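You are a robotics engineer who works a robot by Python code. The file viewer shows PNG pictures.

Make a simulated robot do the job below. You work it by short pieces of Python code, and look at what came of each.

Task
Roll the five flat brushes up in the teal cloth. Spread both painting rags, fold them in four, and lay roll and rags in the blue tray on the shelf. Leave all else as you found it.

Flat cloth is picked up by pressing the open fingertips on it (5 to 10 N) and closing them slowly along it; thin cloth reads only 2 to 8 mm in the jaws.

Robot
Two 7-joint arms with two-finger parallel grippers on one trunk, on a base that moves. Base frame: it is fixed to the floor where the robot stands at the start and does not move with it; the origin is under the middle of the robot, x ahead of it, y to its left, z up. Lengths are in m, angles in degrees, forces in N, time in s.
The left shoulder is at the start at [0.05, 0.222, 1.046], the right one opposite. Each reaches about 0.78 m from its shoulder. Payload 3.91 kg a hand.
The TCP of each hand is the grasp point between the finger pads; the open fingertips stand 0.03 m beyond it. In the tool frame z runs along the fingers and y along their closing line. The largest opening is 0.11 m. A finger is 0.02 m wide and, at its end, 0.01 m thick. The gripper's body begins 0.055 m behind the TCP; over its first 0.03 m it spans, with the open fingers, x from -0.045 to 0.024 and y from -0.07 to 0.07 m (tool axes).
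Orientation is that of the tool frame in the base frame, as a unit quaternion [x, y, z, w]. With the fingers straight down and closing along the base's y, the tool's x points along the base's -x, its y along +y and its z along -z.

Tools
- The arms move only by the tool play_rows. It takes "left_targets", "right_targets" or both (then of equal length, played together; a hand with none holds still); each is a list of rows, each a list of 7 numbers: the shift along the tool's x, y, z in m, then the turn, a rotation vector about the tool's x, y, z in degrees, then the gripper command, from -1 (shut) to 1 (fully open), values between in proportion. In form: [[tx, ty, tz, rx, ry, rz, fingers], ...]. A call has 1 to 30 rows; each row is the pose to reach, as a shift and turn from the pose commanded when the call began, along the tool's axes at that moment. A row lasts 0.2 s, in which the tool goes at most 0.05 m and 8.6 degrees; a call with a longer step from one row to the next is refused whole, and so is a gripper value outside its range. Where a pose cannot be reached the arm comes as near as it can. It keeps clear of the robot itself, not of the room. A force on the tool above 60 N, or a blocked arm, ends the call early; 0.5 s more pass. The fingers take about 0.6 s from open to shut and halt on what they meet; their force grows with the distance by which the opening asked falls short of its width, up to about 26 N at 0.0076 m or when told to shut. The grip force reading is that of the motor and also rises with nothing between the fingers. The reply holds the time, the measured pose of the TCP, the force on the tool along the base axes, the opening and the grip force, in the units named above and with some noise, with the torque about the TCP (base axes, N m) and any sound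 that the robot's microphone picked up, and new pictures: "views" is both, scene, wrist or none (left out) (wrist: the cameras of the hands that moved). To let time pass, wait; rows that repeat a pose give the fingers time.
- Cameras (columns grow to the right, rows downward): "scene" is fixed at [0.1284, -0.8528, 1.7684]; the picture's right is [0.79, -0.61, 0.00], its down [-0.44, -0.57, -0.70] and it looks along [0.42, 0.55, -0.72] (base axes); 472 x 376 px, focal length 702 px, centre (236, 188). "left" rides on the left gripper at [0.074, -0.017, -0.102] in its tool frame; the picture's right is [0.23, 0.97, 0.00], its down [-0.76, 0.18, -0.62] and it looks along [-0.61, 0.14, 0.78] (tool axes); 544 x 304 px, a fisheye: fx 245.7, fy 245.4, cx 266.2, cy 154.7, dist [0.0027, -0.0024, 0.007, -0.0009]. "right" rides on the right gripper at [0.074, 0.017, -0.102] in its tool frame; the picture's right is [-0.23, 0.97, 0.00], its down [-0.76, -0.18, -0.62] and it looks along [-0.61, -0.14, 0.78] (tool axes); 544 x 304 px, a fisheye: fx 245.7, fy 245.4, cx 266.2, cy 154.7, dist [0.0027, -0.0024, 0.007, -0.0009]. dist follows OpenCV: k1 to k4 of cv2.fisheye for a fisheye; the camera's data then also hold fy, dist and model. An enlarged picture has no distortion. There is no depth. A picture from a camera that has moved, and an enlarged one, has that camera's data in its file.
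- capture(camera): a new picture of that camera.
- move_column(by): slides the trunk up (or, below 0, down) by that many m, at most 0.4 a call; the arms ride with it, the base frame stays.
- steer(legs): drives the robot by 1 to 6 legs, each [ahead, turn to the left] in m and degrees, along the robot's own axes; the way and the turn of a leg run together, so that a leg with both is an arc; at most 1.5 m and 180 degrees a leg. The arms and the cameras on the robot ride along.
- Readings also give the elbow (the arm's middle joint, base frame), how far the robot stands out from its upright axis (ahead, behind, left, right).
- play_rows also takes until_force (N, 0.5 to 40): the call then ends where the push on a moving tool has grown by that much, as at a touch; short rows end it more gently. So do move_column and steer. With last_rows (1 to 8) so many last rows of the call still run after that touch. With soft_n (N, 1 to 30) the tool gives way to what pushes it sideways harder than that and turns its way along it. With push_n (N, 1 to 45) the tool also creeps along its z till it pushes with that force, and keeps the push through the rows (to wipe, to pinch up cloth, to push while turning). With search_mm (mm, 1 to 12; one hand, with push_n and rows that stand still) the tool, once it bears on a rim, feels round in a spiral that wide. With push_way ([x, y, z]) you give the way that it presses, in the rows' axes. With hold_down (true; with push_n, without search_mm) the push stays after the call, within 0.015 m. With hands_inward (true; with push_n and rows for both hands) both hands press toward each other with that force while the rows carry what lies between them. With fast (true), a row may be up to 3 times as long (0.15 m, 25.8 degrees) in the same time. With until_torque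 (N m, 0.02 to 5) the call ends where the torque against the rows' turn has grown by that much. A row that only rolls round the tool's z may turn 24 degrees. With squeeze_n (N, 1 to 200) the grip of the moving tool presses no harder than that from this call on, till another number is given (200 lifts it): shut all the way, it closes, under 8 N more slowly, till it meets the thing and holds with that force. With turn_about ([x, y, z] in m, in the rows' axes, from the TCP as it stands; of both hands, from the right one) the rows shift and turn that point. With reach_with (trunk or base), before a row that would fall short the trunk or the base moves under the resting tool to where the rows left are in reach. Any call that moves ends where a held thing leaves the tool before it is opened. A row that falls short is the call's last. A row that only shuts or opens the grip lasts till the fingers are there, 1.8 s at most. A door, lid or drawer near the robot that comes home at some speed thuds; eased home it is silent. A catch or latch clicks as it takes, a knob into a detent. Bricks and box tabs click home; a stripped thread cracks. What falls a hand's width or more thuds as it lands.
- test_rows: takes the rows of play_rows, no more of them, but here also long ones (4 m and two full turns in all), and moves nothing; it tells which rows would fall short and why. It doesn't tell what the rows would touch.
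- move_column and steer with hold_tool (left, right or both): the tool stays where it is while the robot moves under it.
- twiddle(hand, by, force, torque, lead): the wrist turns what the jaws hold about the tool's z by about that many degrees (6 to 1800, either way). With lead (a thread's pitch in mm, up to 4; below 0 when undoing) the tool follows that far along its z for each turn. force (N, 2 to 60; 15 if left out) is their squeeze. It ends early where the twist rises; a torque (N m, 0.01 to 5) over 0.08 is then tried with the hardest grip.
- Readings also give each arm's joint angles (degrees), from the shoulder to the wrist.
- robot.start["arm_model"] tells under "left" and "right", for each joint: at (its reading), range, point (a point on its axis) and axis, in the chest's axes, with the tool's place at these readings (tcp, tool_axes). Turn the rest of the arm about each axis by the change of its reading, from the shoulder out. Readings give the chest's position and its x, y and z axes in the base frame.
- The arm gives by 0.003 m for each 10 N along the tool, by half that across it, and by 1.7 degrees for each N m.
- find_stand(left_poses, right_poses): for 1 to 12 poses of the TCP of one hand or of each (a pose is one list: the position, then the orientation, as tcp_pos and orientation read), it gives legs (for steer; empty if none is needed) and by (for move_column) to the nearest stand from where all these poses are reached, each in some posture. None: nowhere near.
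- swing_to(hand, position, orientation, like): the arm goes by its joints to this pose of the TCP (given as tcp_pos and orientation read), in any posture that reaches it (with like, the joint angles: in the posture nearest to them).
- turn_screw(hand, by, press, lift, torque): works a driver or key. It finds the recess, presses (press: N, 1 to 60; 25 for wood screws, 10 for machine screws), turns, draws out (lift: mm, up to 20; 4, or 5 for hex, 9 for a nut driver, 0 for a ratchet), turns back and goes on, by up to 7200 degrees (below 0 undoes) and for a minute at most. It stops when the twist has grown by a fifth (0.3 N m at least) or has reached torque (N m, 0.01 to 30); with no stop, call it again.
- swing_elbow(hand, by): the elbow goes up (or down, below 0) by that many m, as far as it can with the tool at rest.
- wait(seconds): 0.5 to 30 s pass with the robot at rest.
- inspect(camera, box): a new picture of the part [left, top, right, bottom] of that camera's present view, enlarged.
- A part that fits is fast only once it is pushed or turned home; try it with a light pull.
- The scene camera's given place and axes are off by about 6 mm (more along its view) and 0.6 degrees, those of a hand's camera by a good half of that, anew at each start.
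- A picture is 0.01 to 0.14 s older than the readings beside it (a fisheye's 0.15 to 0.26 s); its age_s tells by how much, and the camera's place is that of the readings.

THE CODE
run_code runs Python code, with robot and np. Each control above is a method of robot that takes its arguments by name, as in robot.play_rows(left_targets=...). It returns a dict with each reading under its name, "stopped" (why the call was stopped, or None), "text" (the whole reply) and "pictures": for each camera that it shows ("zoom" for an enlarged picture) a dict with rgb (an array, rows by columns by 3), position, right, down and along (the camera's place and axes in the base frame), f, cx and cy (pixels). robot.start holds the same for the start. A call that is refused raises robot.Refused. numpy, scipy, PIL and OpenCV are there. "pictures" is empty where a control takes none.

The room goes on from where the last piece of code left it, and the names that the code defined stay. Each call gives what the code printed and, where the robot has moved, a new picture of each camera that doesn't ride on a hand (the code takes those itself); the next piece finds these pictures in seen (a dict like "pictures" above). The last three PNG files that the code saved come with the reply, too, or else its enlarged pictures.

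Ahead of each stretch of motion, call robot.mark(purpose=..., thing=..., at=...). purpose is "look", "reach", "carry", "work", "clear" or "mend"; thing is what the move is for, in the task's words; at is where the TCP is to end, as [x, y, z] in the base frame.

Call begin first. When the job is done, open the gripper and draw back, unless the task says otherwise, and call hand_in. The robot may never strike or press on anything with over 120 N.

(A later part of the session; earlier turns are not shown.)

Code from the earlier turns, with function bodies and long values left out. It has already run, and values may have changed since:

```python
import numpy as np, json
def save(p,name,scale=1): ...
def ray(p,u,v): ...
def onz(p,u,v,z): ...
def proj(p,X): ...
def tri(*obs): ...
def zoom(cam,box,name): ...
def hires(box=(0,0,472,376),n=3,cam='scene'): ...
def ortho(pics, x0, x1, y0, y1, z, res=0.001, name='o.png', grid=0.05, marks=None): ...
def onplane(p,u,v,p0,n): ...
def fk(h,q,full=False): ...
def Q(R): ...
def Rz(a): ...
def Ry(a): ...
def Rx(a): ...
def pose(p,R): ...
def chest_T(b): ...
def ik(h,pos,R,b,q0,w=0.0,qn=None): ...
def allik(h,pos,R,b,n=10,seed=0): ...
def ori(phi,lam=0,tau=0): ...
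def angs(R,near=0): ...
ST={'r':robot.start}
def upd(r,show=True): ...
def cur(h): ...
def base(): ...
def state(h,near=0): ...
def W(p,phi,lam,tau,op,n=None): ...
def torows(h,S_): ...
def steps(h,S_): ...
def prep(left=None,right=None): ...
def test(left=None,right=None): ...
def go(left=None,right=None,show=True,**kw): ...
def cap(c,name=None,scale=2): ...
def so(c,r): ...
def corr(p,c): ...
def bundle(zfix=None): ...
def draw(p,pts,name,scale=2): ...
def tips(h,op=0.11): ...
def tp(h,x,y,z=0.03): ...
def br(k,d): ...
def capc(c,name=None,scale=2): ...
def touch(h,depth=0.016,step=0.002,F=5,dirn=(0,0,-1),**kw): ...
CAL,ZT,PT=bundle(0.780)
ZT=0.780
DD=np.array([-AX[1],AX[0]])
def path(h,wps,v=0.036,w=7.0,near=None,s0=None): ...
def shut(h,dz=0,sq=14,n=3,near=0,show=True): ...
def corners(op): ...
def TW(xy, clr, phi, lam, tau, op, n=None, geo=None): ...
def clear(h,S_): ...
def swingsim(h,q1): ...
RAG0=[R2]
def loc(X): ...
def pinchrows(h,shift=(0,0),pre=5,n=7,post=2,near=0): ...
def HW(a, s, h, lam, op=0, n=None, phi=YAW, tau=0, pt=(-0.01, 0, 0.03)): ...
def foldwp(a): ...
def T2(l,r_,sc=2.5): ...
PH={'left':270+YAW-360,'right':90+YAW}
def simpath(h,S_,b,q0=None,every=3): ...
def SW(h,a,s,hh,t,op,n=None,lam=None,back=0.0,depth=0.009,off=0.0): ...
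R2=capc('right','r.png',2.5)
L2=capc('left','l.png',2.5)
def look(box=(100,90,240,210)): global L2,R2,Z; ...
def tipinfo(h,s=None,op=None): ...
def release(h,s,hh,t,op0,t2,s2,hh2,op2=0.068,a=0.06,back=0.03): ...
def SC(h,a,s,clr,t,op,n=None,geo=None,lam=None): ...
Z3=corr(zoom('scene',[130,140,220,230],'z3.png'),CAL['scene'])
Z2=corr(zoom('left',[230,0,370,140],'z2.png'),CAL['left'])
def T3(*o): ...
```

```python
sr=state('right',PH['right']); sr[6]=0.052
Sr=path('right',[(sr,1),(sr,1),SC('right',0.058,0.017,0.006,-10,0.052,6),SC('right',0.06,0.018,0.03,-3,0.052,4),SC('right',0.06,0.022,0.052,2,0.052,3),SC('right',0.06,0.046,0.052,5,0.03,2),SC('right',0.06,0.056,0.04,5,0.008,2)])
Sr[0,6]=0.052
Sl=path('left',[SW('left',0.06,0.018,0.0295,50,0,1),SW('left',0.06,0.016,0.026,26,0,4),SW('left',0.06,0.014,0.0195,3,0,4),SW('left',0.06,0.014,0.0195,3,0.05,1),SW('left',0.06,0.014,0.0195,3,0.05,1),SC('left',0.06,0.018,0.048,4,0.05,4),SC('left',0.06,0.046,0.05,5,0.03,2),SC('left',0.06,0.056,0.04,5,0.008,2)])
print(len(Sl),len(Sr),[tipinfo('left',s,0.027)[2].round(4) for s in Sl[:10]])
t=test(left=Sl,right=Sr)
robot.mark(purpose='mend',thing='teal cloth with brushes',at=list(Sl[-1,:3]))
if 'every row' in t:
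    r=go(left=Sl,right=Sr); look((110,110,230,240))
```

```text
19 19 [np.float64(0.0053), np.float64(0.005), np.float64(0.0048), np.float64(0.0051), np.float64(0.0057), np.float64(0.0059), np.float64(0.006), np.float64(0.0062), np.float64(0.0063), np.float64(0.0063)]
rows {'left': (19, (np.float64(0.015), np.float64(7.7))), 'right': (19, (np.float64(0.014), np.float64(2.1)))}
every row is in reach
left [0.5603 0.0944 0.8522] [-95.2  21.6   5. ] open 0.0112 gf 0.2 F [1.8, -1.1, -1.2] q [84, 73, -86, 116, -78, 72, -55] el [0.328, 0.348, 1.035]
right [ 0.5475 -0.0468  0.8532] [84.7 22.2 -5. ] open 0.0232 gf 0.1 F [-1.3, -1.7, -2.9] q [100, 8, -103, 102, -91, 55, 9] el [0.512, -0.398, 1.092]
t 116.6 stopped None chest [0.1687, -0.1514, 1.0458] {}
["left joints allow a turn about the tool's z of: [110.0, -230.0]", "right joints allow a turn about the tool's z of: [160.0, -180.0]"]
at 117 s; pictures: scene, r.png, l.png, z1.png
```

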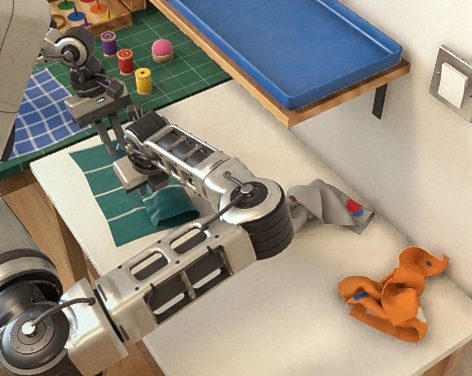

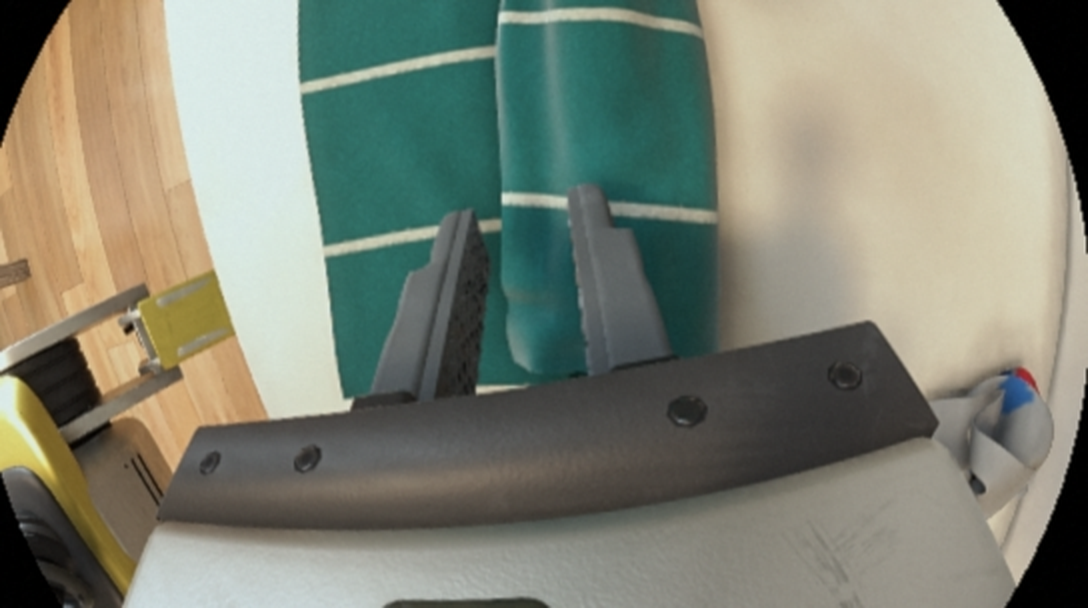

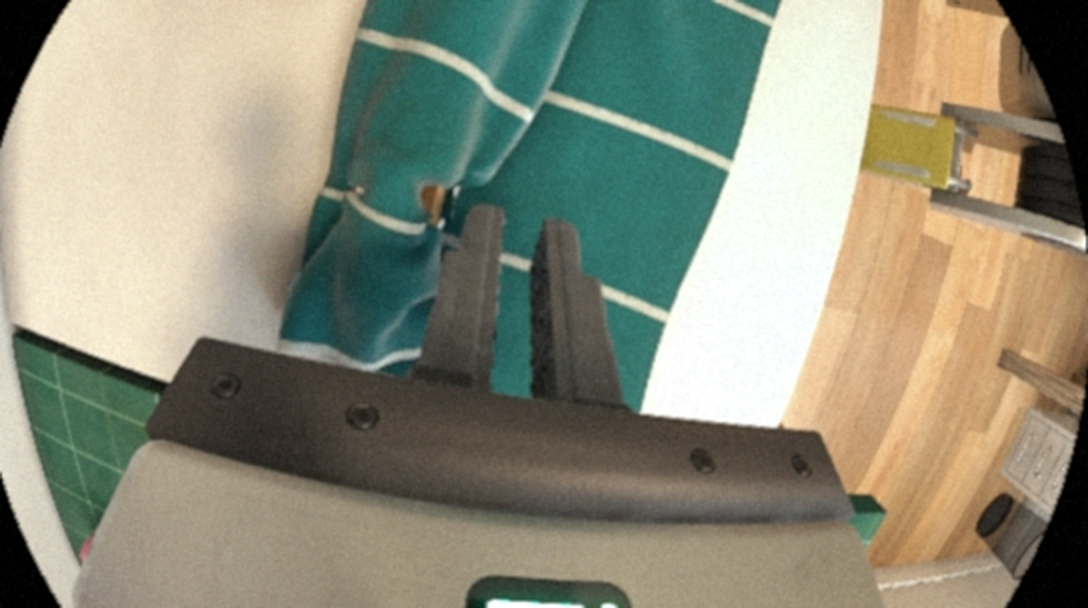

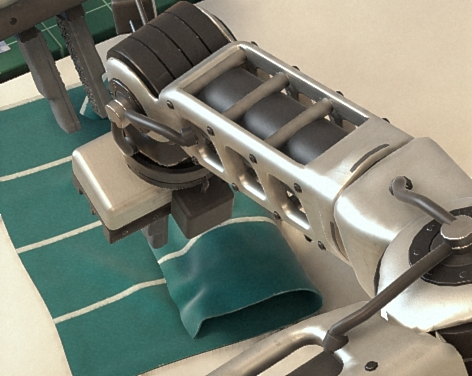

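```python
Z1=corr(zoom('left',[130,50,270,200],'z1.png'),CAL['left'])
Z2=corr(zoom('right',[220,0,390,200],'z2.png'),CAL['right'])
Z3=corr(zoom('scene',[140,175,210,240],'z3.png'),CAL['scene'])
print('flap edge mid',T2((531,117),(498,19),2),'rear',T2((358,34),(703,33),2))
for nm,p,pts in (('L',L2,[(322,192,.008),(357,190,.022),(432,200,.02),(460,188,.004),(490,178,.004),(458,243,.004),(280,345,.008),(580,10,.004),(730,166,.002),(668,319,.002)]),('R',R2,[(717,218,.01),(503,198,.004),(508,330,.004),(302,88,.002),(325,250,.002),(343,398,.002)])):
    for u,v,h in pts: print(nm,u,v,loc(onz(p,u/2,v/2,ZT+h)))
```

```text
flap edge mid (array([0.0515, 0.0171, 0.0064]), [0.0002, 0.0002]) rear (array([-0.0204, -0.0032,  0.016 ]), [0.0007, 0.0007])
L 322 192 [-0.0252  0.0607  0.008 ]
L 357 190 [-0.0052  0.056   0.022 ]
L 432 200 [0.0232 0.0549 0.02  ]
L 460 188 [0.0304 0.0497 0.004 ]
L 490 178 [0.0412 0.0436 0.004 ]
L 458 243 [0.0338 0.0714 0.004 ]
L 280 345 [-0.0388  0.1313  0.008 ]
L 580 10 [ 0.0607 -0.0308  0.004 ]
L 730 166 [0.1354 0.0149 0.002 ]
L 668 319 [0.1264 0.0846 0.002 ]
R 717 218 [-0.0148 -0.0736  0.01  ]
R 503 198 [ 0.0642 -0.051   0.004 ]
R 508 330 [ 0.0739 -0.1025  0.004 ]
R 302 88 [0.1344 0.0143 0.002 ]
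R 325 250 [ 0.1408 -0.0539  0.002 ]
R 343 398 [ 0.1546 -0.1194  0.002 ]
at 117 s; pictures: z1.png, z2.png, z3.png
```

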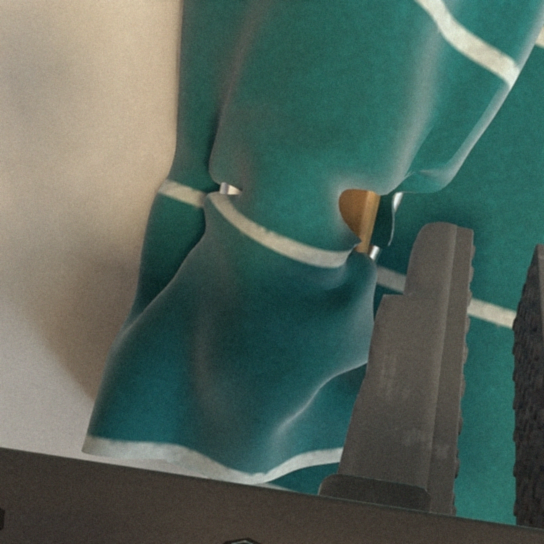

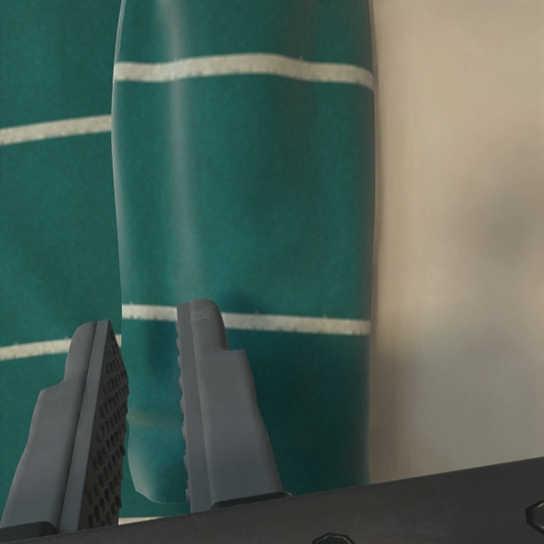

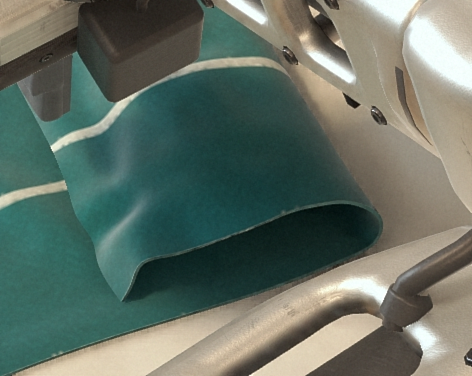

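```python
def fence(h,a,sf,t,op,clr,n=None):  # sf: inner face of the pinning finger
    return SC(h,a,sf-op/2,clr,t,op,n)
Sl=path('left',[fence('left',0.062,0.058,3.5,0.007,0.015,2),fence('left',0.062,0.058,3.5,0.007,0.002,3)])
Sr=path('right',[fence('right',0.06,0.08,2.5,0.007,0.018,2),fence('right',0.06,0.08,2.5,0.007,0.002,3)])
Sl[:,6]=0.007;Sr[:,6]=0.007
t=test(left=Sl,right=Sr)
robot.mark(purpose='mend',thing='teal cloth with brushes',at=list(Sl[-1,:3]))
if 'every row' in t:
    r=go(left=Sl,right=Sr,squeeze_n=200); look((110,110,230,240)); print(tipinfo('left'),tipinfo('right'))
```

```text
rows {'left': (5, (np.float64(0.015), np.float64(1.1))), 'right': (5, (np.float64(0.019), np.float64(1.7)))}
every row is in reach
left [0.5627 0.0965 0.8146] [-95.7  22.    3.7] open 0.0088 gf 0.1 F [0.4, -1.2, -2.5] q [79, 71, -88, 113, -80, 68, -58] el [0.3329, 0.345, 1.025]
right [ 0.5286 -0.0451  0.8131] [84.7 22.3 -2.4] open 0.0065 gf 0.5 F [-1.1, -2.5, 0.3] q [96, 7, -106, 103, -95, 52, 12] el [0.515, -0.393, 1.069]
t 119.4 stopped None chest [0.1687, -0.1514, 1.0458] {}
["left joints allow a turn about the tool's z of: [110.0, -230.0]", "right joints allow a turn about the tool's z of: [160.0, -180.0]"]
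[0.0666 0.0707 0.0023] [ 0.087  -0.0694  0.0011]
at 119 s; pictures: scene, r.png, l.png, z1.png
```

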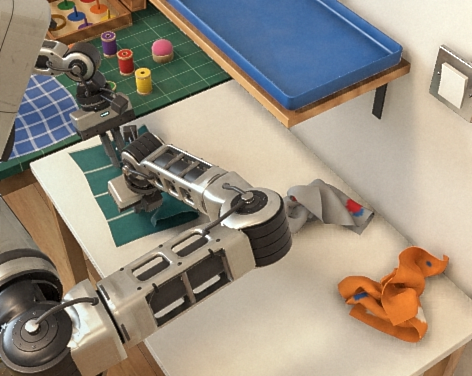

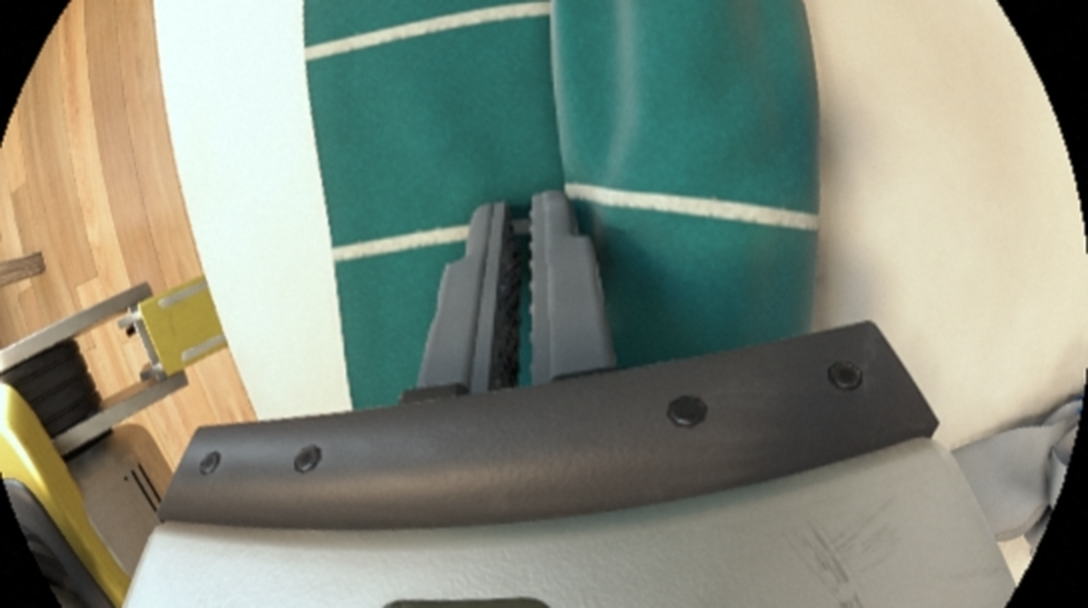

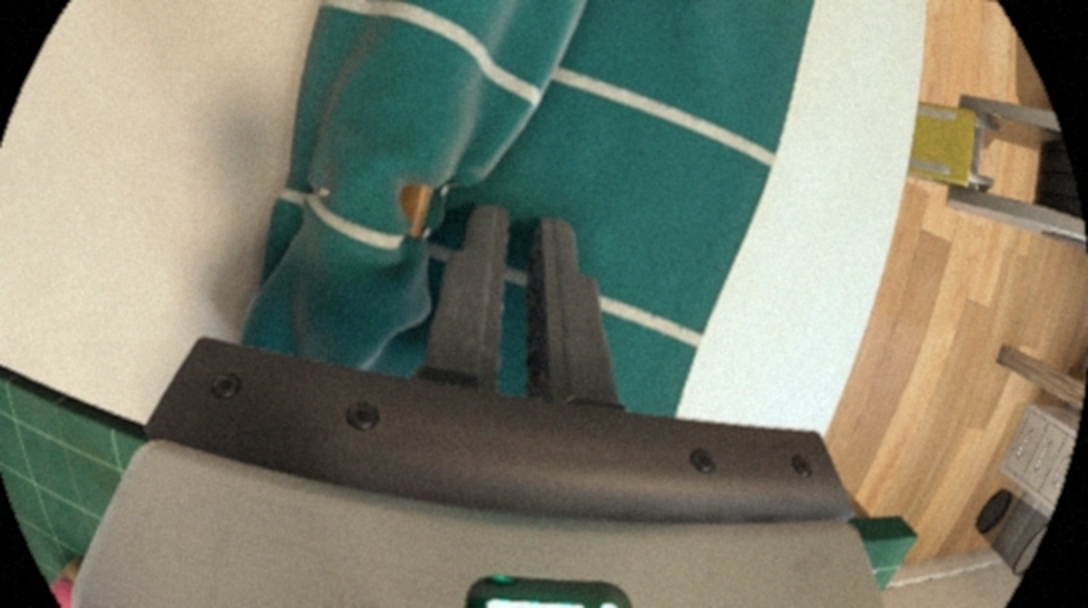

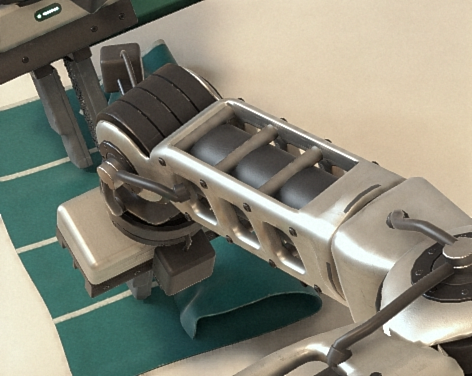

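```python
def spreadrows(h,ops,t):
    s=state(h,PH[h]); o0=ST['r'][h+'_opening']; out=[]
    for o in ops:
        x=s.copy(); d=(o-o0)/2; x[:2]-=DD*d*np.cos(np.radians(t)); x[2]+=d*np.sin(np.radians(t)); x[6]=o; out.append(x)
    return np.array(out)
Sl=spreadrows('left',[0.0088]*5+list(np.linspace(0.0088,0.047,6)[1:]),3.6)
Sr=spreadrows('right',[0.0065]*3+list(np.linspace(0.0065,0.064,8)[1:]),2.4)
r=go(left=Sl,right=Sr,push_n=3.5); look((110,110,230,240)); print(tipinfo('left'),tipinfo('right'))
```

```text
left [0.581  0.0947 0.8142] [-95.4  22.2   3. ] open 0.047 gf 0.3 F [-1.2, 0.2, -0.6] q [79, 68, -88, 108, -79, 69, -59] el [0.349, 0.338, 1.022]
right [ 0.5553 -0.0463  0.8138] [84.9 22.5 -2.3] open 0.0644 gf 0.3 F [-3.3, -1.1, 3.1] q [94, 8, -105, 97, -92, 53, 5] el [0.515, -0.395, 1.063]
t 121.8 stopped None chest [0.1682, -0.1516, 1.0458] {}
["left joints allow a turn about the tool's z of: [110.0, -230.0]", "right joints allow a turn about the tool's z of: [170.0, -170.0]"]
[0.0676 0.0705 0.001 ] [ 0.0893 -0.0682  0.0007]
at 122 s; pictures: scene, r.png, l.png, z1.png
```

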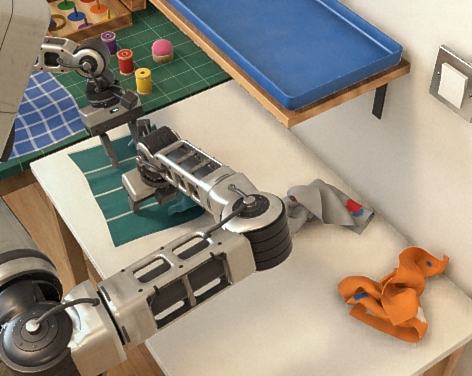

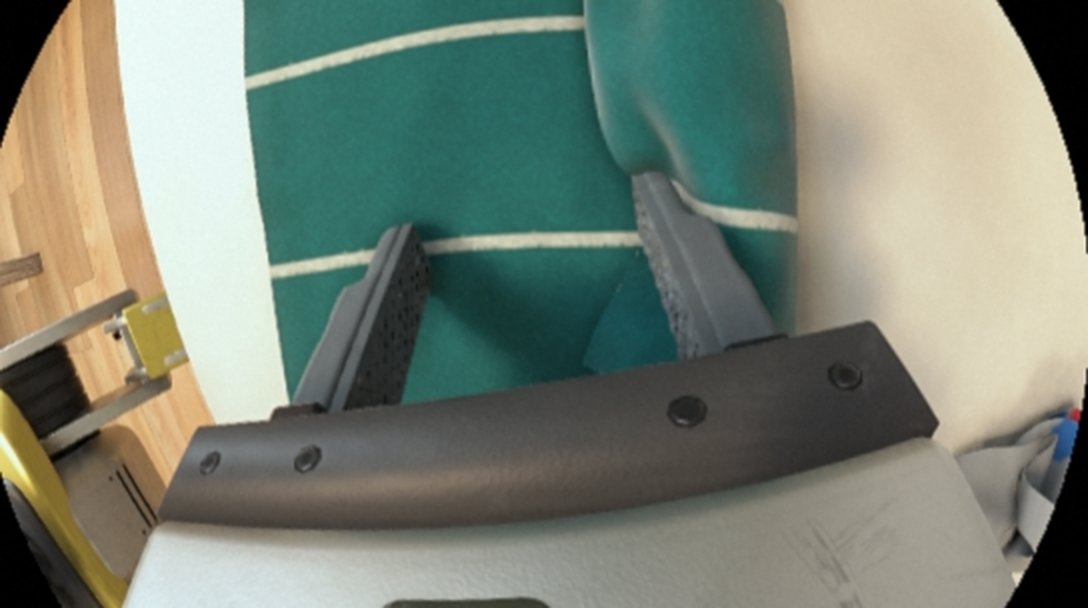

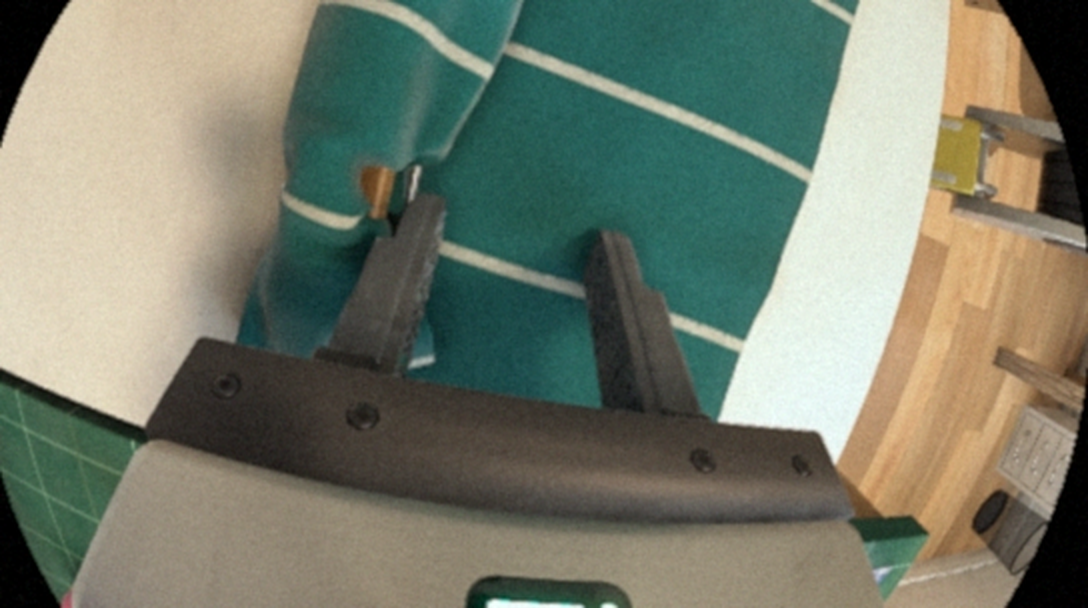

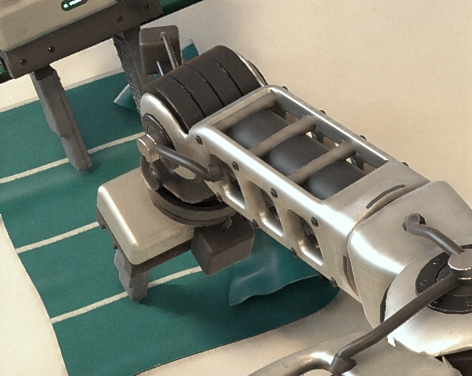

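```python
for nm,p,pts in (('L',L2,[(284,195,.015),(322,3,.015),(490,75,.004),(812,179,.002),(745,347,.002),(772,290,.002),(720,420,.002)]),('R',R2,[(797,226,.012),(785,20,.012),(590,30,.004),(246,83,.002),(271,271,.002),(288,398,.002)])):
    for u,v,h in pts: print(nm,u,v,loc(onz(p,u/2,v/2,ZT+h)),onz(p,u/2,v/2,ZT+h)[:2])
def top(x0=0.36,x1=0.9,y0=-0.6,y1=0.22,res=0.0007,z=0.002,name='o.png',n=4,box=(0,60,472,376),marks=None):
    global HS
    HS=[corr(p,CAL['scene']) for p in hires(box,n)]; return ortho(HS,x0,x1,y0,y1,ZT+z,res,name,marks=marks)
_=top(0.40,0.72,-0.2,0.22,0.0004,box=(30,100,250,280),n=2)
```

```text
L 284 195 [-0.0381  0.0592  0.015 ] [0.6554 0.0744]
L 322 3 [-0.0381 -0.0023  0.015 ] [0.6497 0.0132]
L 490 75 [0.0176 0.0118 0.004 ] [0.5956 0.0323]
L 812 179 [0.1357 0.0153 0.002 ] [0.4783 0.0467]
L 745 347 [0.1273 0.0822 0.002 ] [0.4928 0.1126]
L 772 290 [0.1311 0.059  0.002 ] [0.487  0.0898]
L 720 420 [0.128  0.1131 0.002 ] [0.495  0.1435]
R 797 226 [-0.0314 -0.071   0.012 ] [ 0.6367 -0.0546]
R 785 20 [-0.0395 -0.0079  0.012 ] [0.6506 0.0075]
R 590 30 [ 0.0196 -0.0029  0.004 ] [0.5922 0.0179]
R 246 83 [0.1345 0.0146 0.002 ] [0.4794 0.0459]
R 271 271 [ 0.1416 -0.0527  0.002 ] [ 0.4661 -0.0204]
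R 288 398 [ 0.1531 -0.1008  0.002 ] [ 0.4502 -0.0672]
at 122 s; pictures: o.png
```

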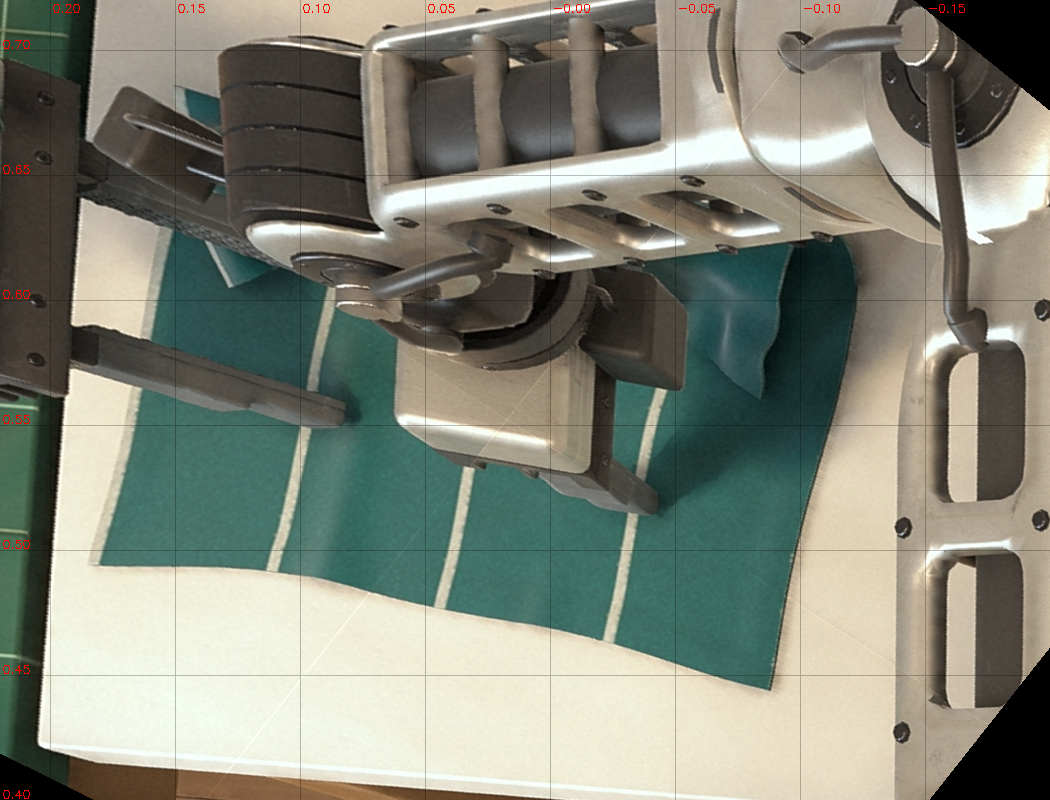

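```python
pl=np.array([0.5025,0.157]); pr=np.array([0.460,-0.063])
Sl=path('left',[SC('left',0.064,0.04,0.014,3,0.04,2),TW([0.535,0.125],0.03,-52,12,0,0.034,6),TW(pl,0.016,-6,1,0,0.03,6),TW(pl,0.0045,-6,0,0,0.03,2)])
Sr=path('right',[SC('right',0.06,0.055,0.014,2,0.055,2),TW([0.50,-0.052],0.03,38,12,0,0.04,6),TW(pr,0.016,-10,1,0,0.03,6),TW(pr,0.0045,-10,0,0,0.03,2)])
clear('right',Sr);clear('left',Sl); t=test(left=Sl,right=Sr)
robot.mark(purpose='reach',thing='teal cloth',at=list(Sr[-1,:3]))
if 'every row' in t:
    r=go(left=Sl,right=Sr); look((100,90,240,230))
```

```text
right min clearance: tips 0.0045 body 0.073 wall 0.291 shelf 9.000
left min clearance: tips 0.0045 body 0.072 wall 0.274 shelf 9.000
rows {'left': (16, (np.float64(0.012), np.float64(8.3))), 'right': (16, (np.float64(0.013), np.float64(8.3)))}
every row is in reach
left [0.5035 0.1573 0.8139] [-6.3  0.2  0. ] open 0.0299 gf 0.0 F [-0.6, -0.1, -1.1] q [78, 79, -86, 126, -97, 85, 42] el [0.297, 0.358, 1.031]
right [ 0.4615 -0.063   0.8125] [-10.    0.4  -0.3] open 0.0301 gf 0.1 F [-0.8, -0.7, 0.1] q [100, -5, -106, 103, -84, 72, 114] el [0.509, -0.332, 1.093]
t 125.6 stopped None chest [0.1686, -0.1514, 1.0457] {}
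["left joints allow a turn about the tool's z of: [210.0, -130.0]", "right joints allow a turn about the tool's z of: [60.0, -280.0]"]
at 126 s; pictures: scene, r.png, l.png, z1.png
```

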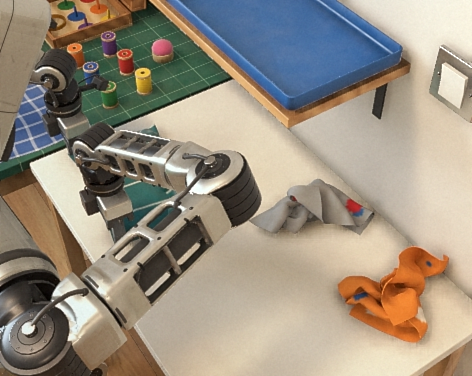

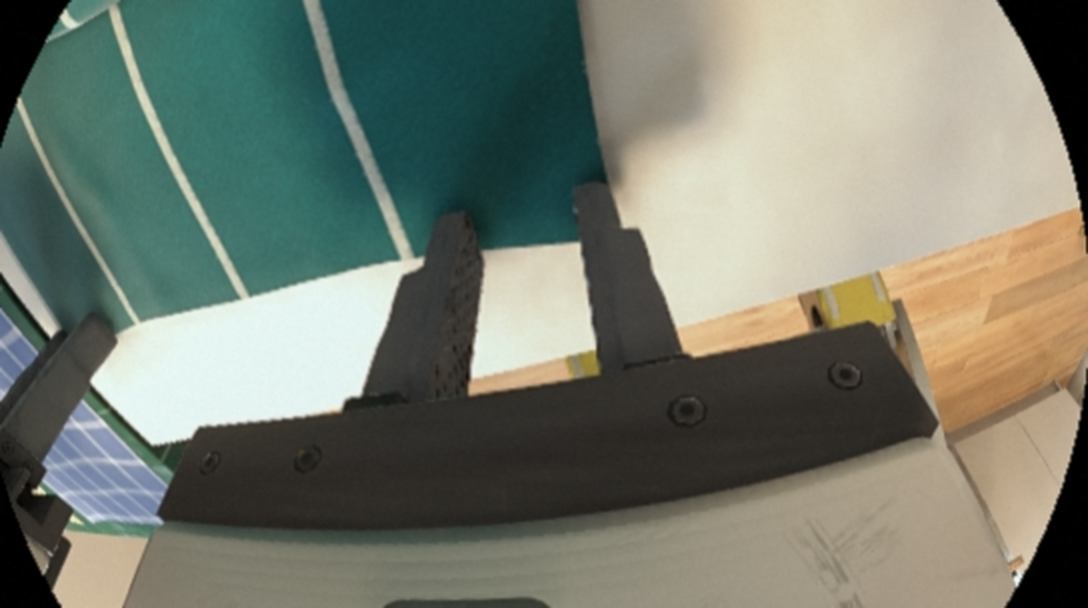

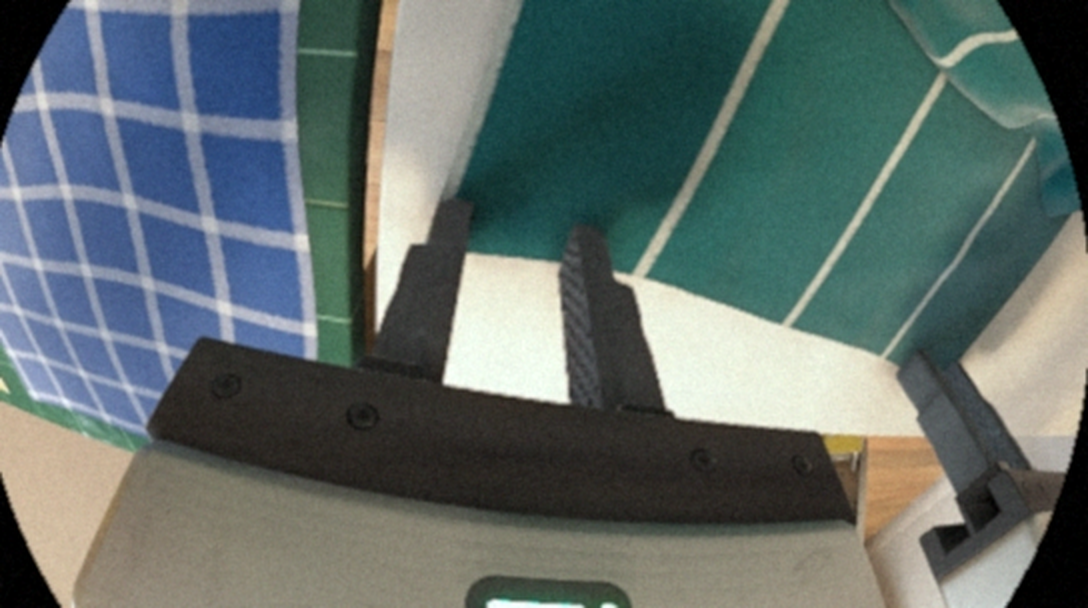

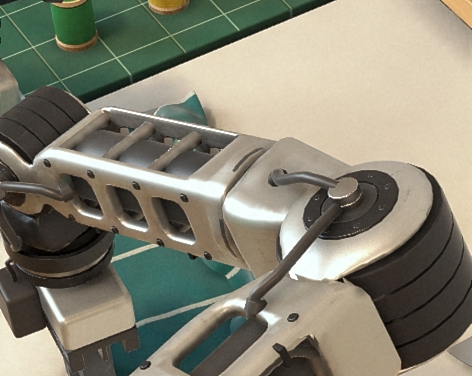

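```python
def pinchrows(h,shift=(0,0),pre=4,post=1,near=0,step=0.0055):
    s=state(h,near); op=s[6]; out=[s.copy() for _ in range(pre)]
    n=max(1,int(round((op-0.0135)/step)))
    for o in list(np.linspace(op,0.0135,n+1)[1:])+[0.0]:
        x=s.copy(); x[6]=o; x[:2]+=np.array(shift)*min(1,(op-o)/(op-0.003)); out.append(x)
    return np.array(out+[out[-1]]*post)
def ydir(ph): return np.array([-np.sin(np.radians(ph)),np.cos(np.radians(ph))])
robot.mark(purpose='work',thing='teal cloth',at=[0.463,-0.05,0.812])
r=go(left=pinchrows('left',-ydir(-6)*0.013),right=pinchrows('right',ydir(-10)*0.013),push_n=6,squeeze_n=14)
R2=capc('right','r.png',2); L2=capc('left','l.png',2)
```

```text
left [0.5022 0.1437 0.8116] [-6.   0.3  0.5] open 0.0023 gf 15.8 F [0.4, 1.4, 5.1] q [78, 76, -86, 128, -98, 85, 46] el [0.308, 0.355, 1.028]
right [ 0.4638 -0.0505  0.8114] [-10.2   0.5  -0.3] open 0.0023 gf 12.2 F [-2.2, -3.5, 5.7] q [100, -7, -106, 99, -83, 72, 114] el [0.508, -0.32, 1.09]
t 127.7 stopped None chest [0.1682, -0.1518, 1.0458] {}
["left joints allow a turn about the tool's z of: [210.0, -120.0]", "right joints allow a turn about the tool's z of: [60.0, -280.0]"]
at 128 s; pictures: scene, r.png, l.png
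```

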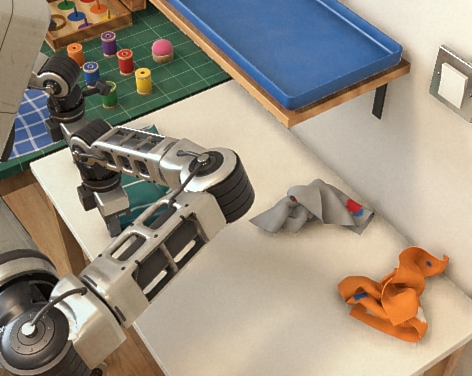

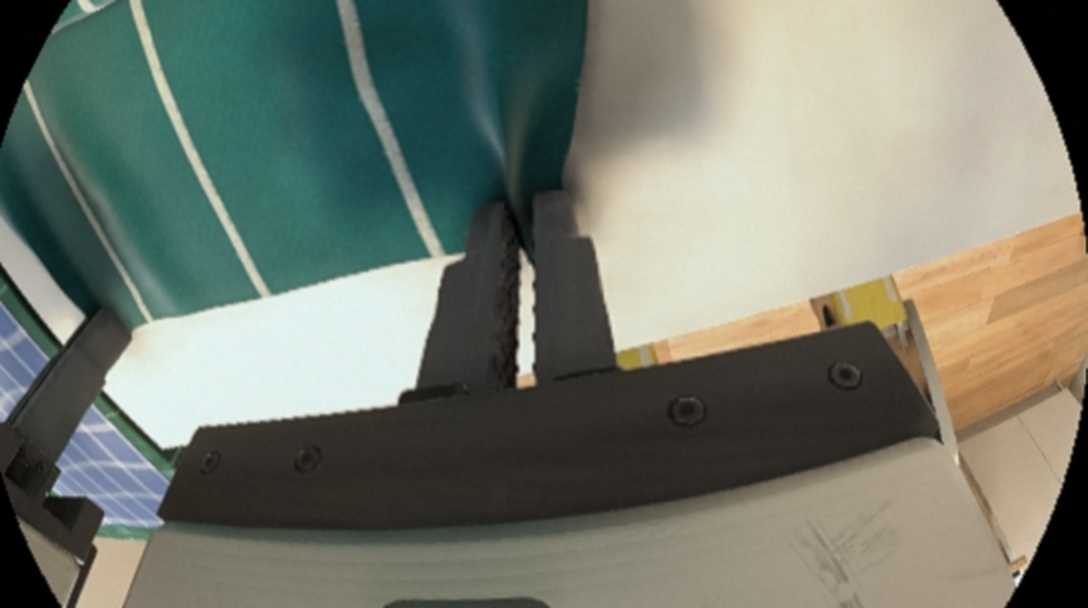

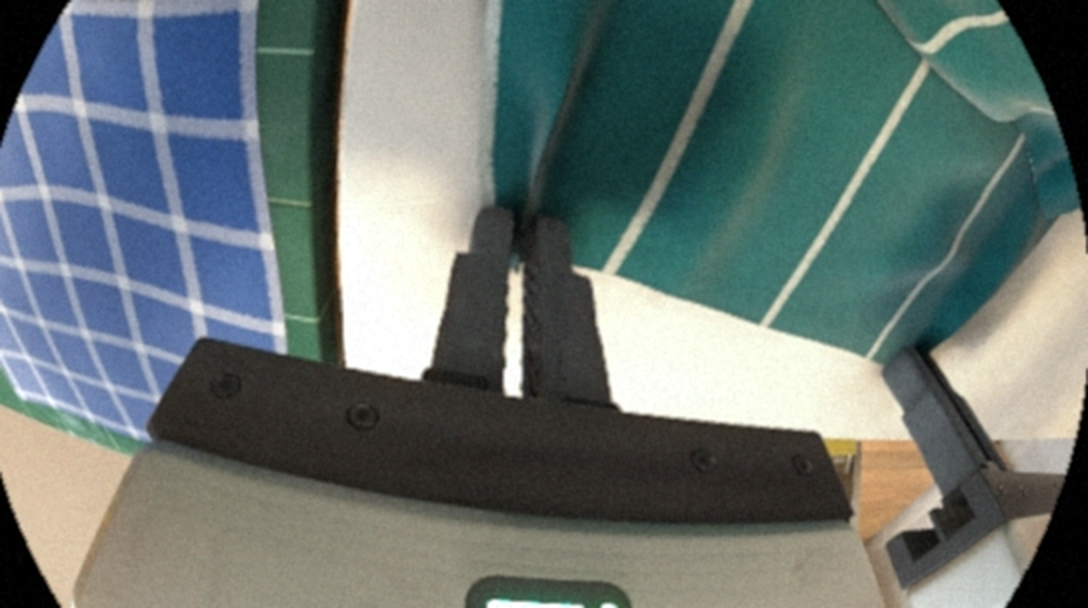

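```python
YAW=-8.5; AX=ydir(YAW); DD=np.array([-AX[1],AX[0]]); Bc=np.array([0.631,0.012]); PH={'left':-90+YAW,'right':90+YAW}
PTF=(0.01,0,0.03); SS={}
for h,send in (('left',-0.066),('right',-0.075)):
    p,R=cur(h); a0,s0=loc(p+R@np.array(PTF))[[1,0]]; print(h,a0,s0)
    wp=[HW(a0,s0-0.014,0.032,3,0,3,YAW,0,PTF),HW(a0-0.002,0.078,0.077,8,0,3,YAW,0,PTF),HW(a0-0.005,0.01,0.092,13,0,3,YAW,0,PTF),HW(a0-0.007,send+0.026,0.064,16,0,3,YAW,0,PTF),HW(a0-0.008,send+0.004,0.032,12,0,3,YAW,0,PTF),HW(a0-0.008,send,0.014,6,0,2,YAW,0,PTF)]
    SS[h]=path(h,wp); clear(h,SS[h])
t=test(**SS)
```

```text
left 0.11191468737235874 0.13670569880786523
left min clearance: tips 0.0099 body 0.093 wall 0.121 shelf 0.007
right -0.08699130872635978 0.14587994873064375
right min clearance: tips 0.0098 body 0.093 wall 0.129 shelf 0.007
rows {'left': (17, (np.float64(0.024), np.float64(3.4))), 'right': (17, (np.float64(0.025), np.float64(3.4)))}
every row is in reach
at 128 s; pictures: scene
```

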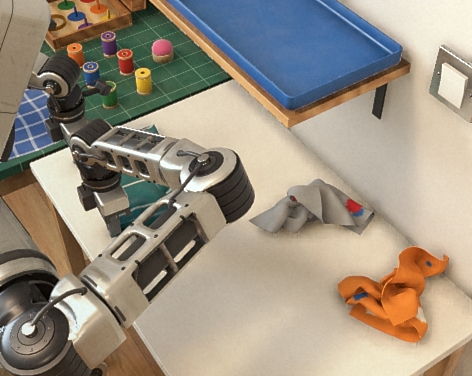

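```python
robot.mark(purpose='work',thing='teal cloth',at=list(SS['right'][-1,:3]))
r=go(**SS); look((100,90,240,230))
```

```text
left [0.6982 0.1066 0.8188] [-8.5  5.9 -0.3] open 0.0023 gf 15.2 F [-0.2, -0.9, -2.0] q [81, 46, -84, 84, -99, 84, 29] el [0.439, 0.27, 1.013]
right [ 0.6781 -0.0909  0.8192] [-8.5  5.8  0.2] open 0.0023 gf 13.9 F [-1.4, -0.2, -0.5] q [95, -5, -106, 60, -83, 76, 72] el [0.512, -0.331, 1.064]
t 131.6 stopped None chest [0.1686, -0.1515, 1.0447] {}
["left joints allow a turn about the tool's z of: [200.0, -140.0]", "right joints allow a turn about the tool's z of: [100.0, -240.0]"]
at 132 s; pictures: scene, r.png, l.png, z1.png
```

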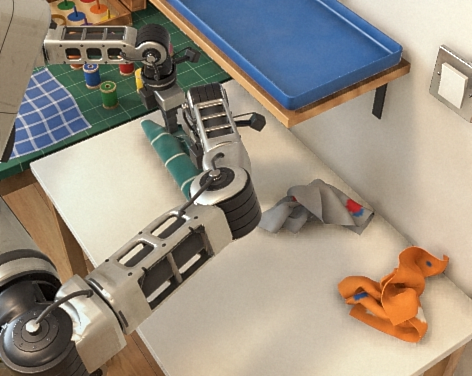

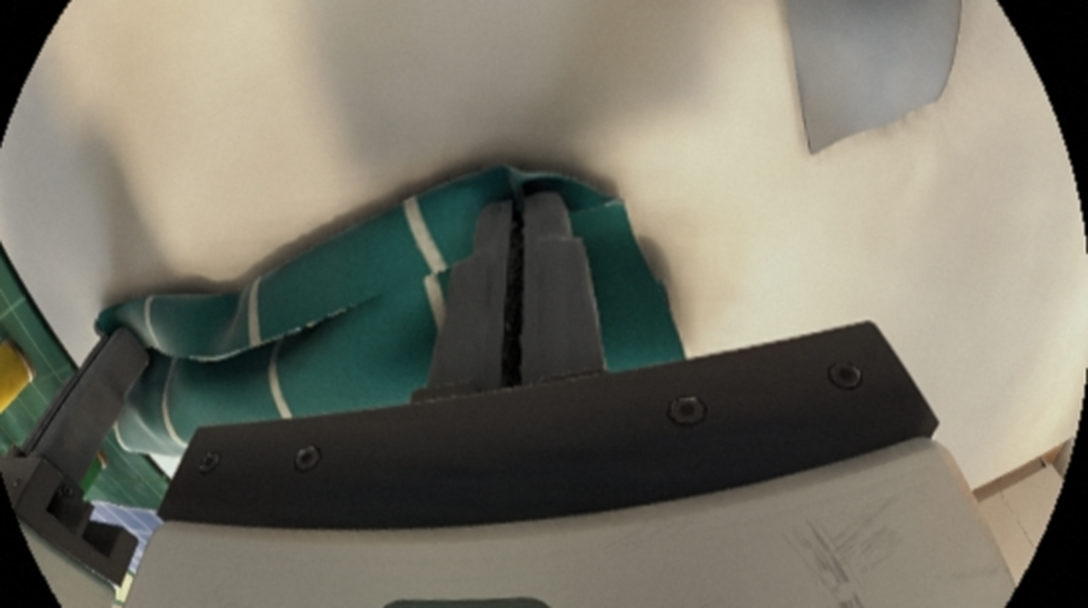

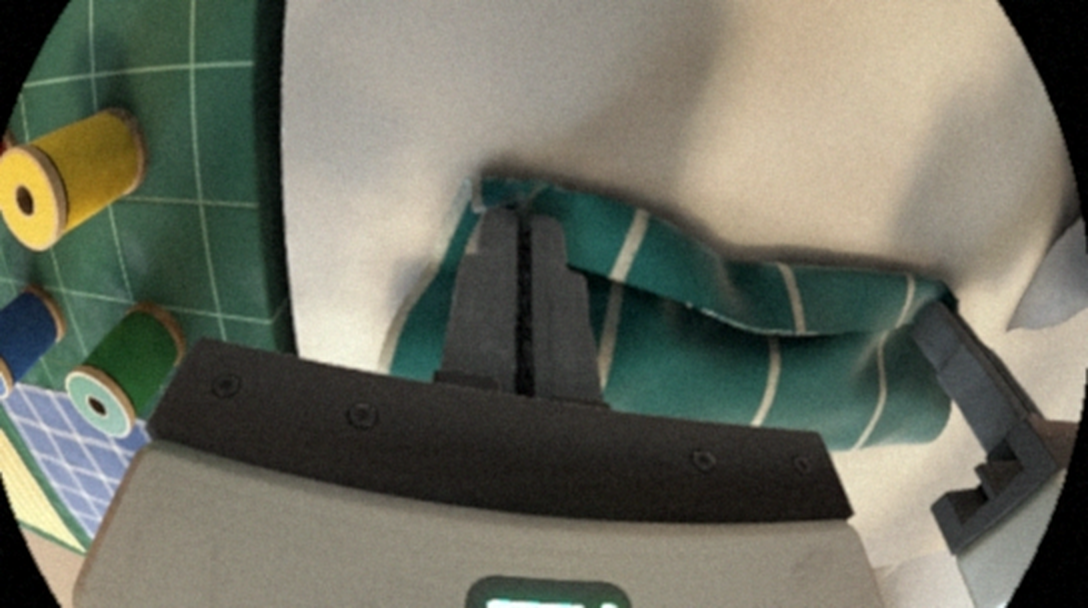

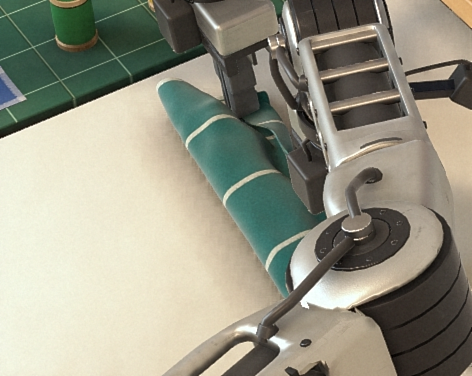

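```python
Zg=corr(zoom('scene',[240,150,385,265],'z1.png'),CAL['scene']); save(Zg,'z1.png',2)
Zo=corr(zoom('scene',[325,235,460,350],'z2.png'),CAL['scene']); save(Zo,'z2.png',2)
```

```text
at 132 s; pictures: z1.png, z2.png
```

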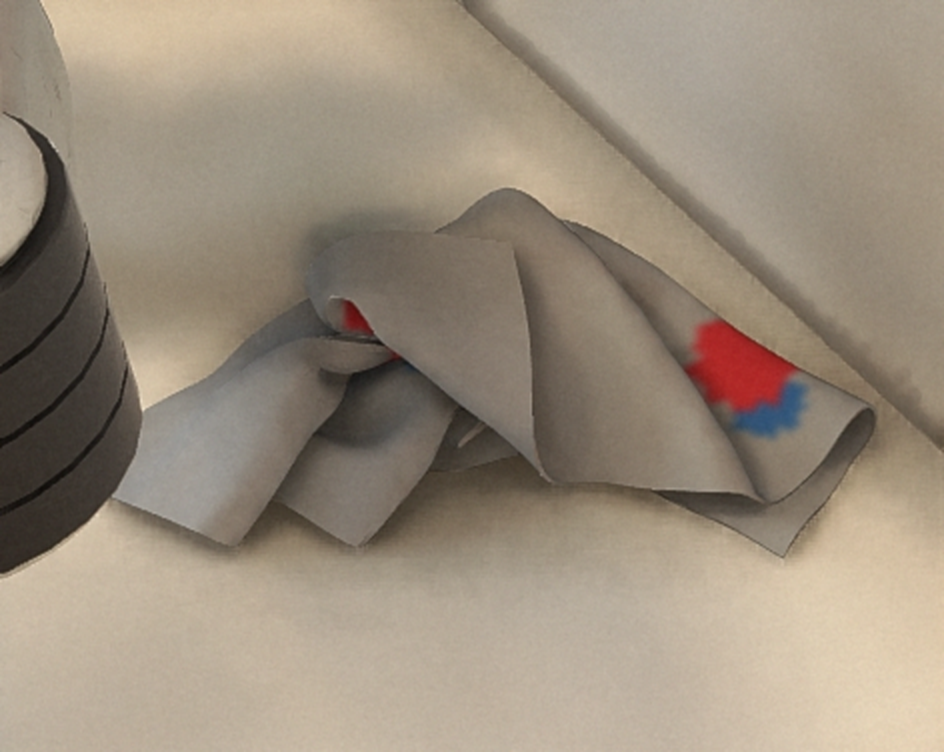

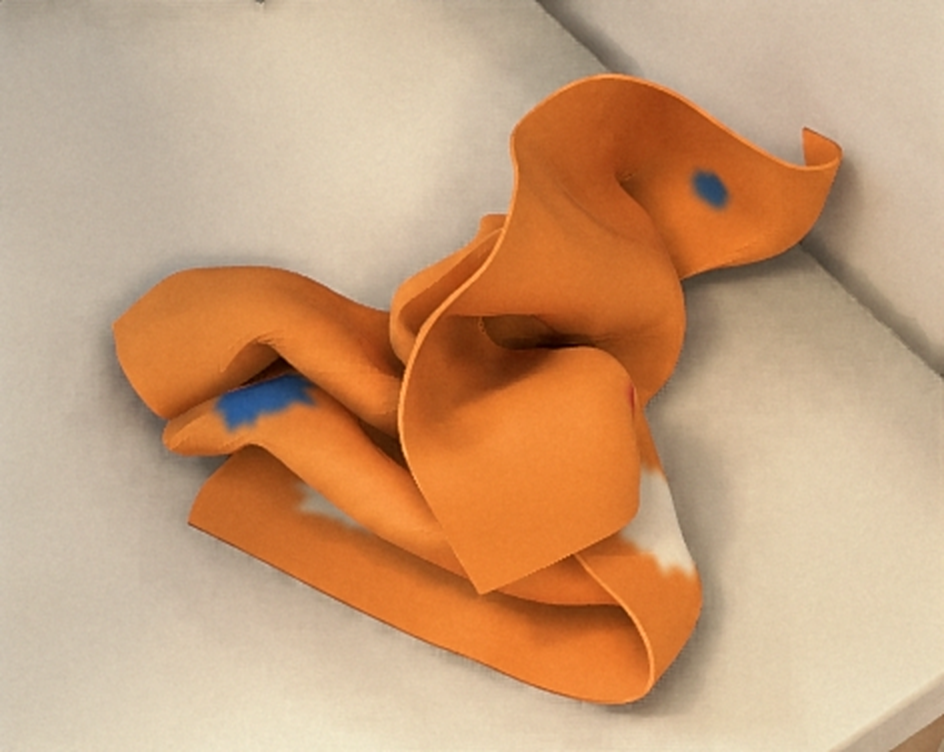

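```python
def hinge(h,pt=PTF): p,R=cur(h); return loc(p+R@np.array(pt))
sl,al,_=hinge('left'); sr,ar,_=hinge('right')
Sl=path('left',[HW(al+0.007,sl,0.012,6,0.016,1,YAW,0,PTF),HW(al+0.013,sl,0.012,6,0.03,1,YAW,0,PTF),HW(al+0.013,sl-0.014,0.026,9,0.03,2,YAW,0,PTF),TW(Bc+AX*0.085+DD*-0.04,0.046,-35,14,0,0.05,4),TW(Bc+AX*0.005+DD*-0.003,0.047,PH['left'],3,4,0.075,9)])
Sr=path('right',[HW(ar-0.007,sr,0.012,6,0.016,1,YAW,0,PTF),HW(ar-0.013,sr,0.012,6,0.03,1,YAW,0,PTF),HW(ar-0.013,sr-0.014,0.026,10,0.03,2,YAW,0,PTF),TW([0.685,-0.16],0.055,-10,25,0,0.035,3),TW([0.705,-0.285],0.085,-5,42,0,0.04,6)])
clear('right',Sr);clear('left',Sl); t=test(left=Sl,right=Sr)
robot.mark(purpose='reach',thing='roll',at=list(Sl[-1,:3]))
if 'every row' in t:
    r=go(left=Sl,right=Sr); look((100,90,240,230)); RAG0.append(R2)
```

```text
right min clearance: tips 0.0099 body 0.091 wall 0.125 shelf 0.013
left min clearance: tips 0.0099 body 0.091 wall 0.113 shelf -0.003
rows {'left': (17, (np.float64(0.014), np.float64(8.3))), 'right': (17, (np.float64(0.025), np.float64(5.8)))}
every row is in reach
left [0.633  0.019  0.8607] [-98.7   2.9   4. ] open 0.0754 gf 0.0 F [-0.3, -0.1, -1.9] q [86, 44, -84, 101, -93, 89, -42] el [0.449, 0.261, 1.032]
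right [ 0.6846 -0.2826  0.8944] [-4.9 42.  -0.3] open 0.0392 gf 0.0 F [-1.5, -2.1, -2.5] q [116, 32, -123, 113, -122, 64, 98] el [0.458, -0.516, 1.151]
t 135.7 stopped None chest [0.1687, -0.1515, 1.0456] {}
["left joints allow a turn about the tool's z of: [130.0, -210.0]", "right joints allow a turn about the tool's z of: [120.0, -280.0]"]
at 136 s; pictures: scene, r.png, l.png, z1.png
```

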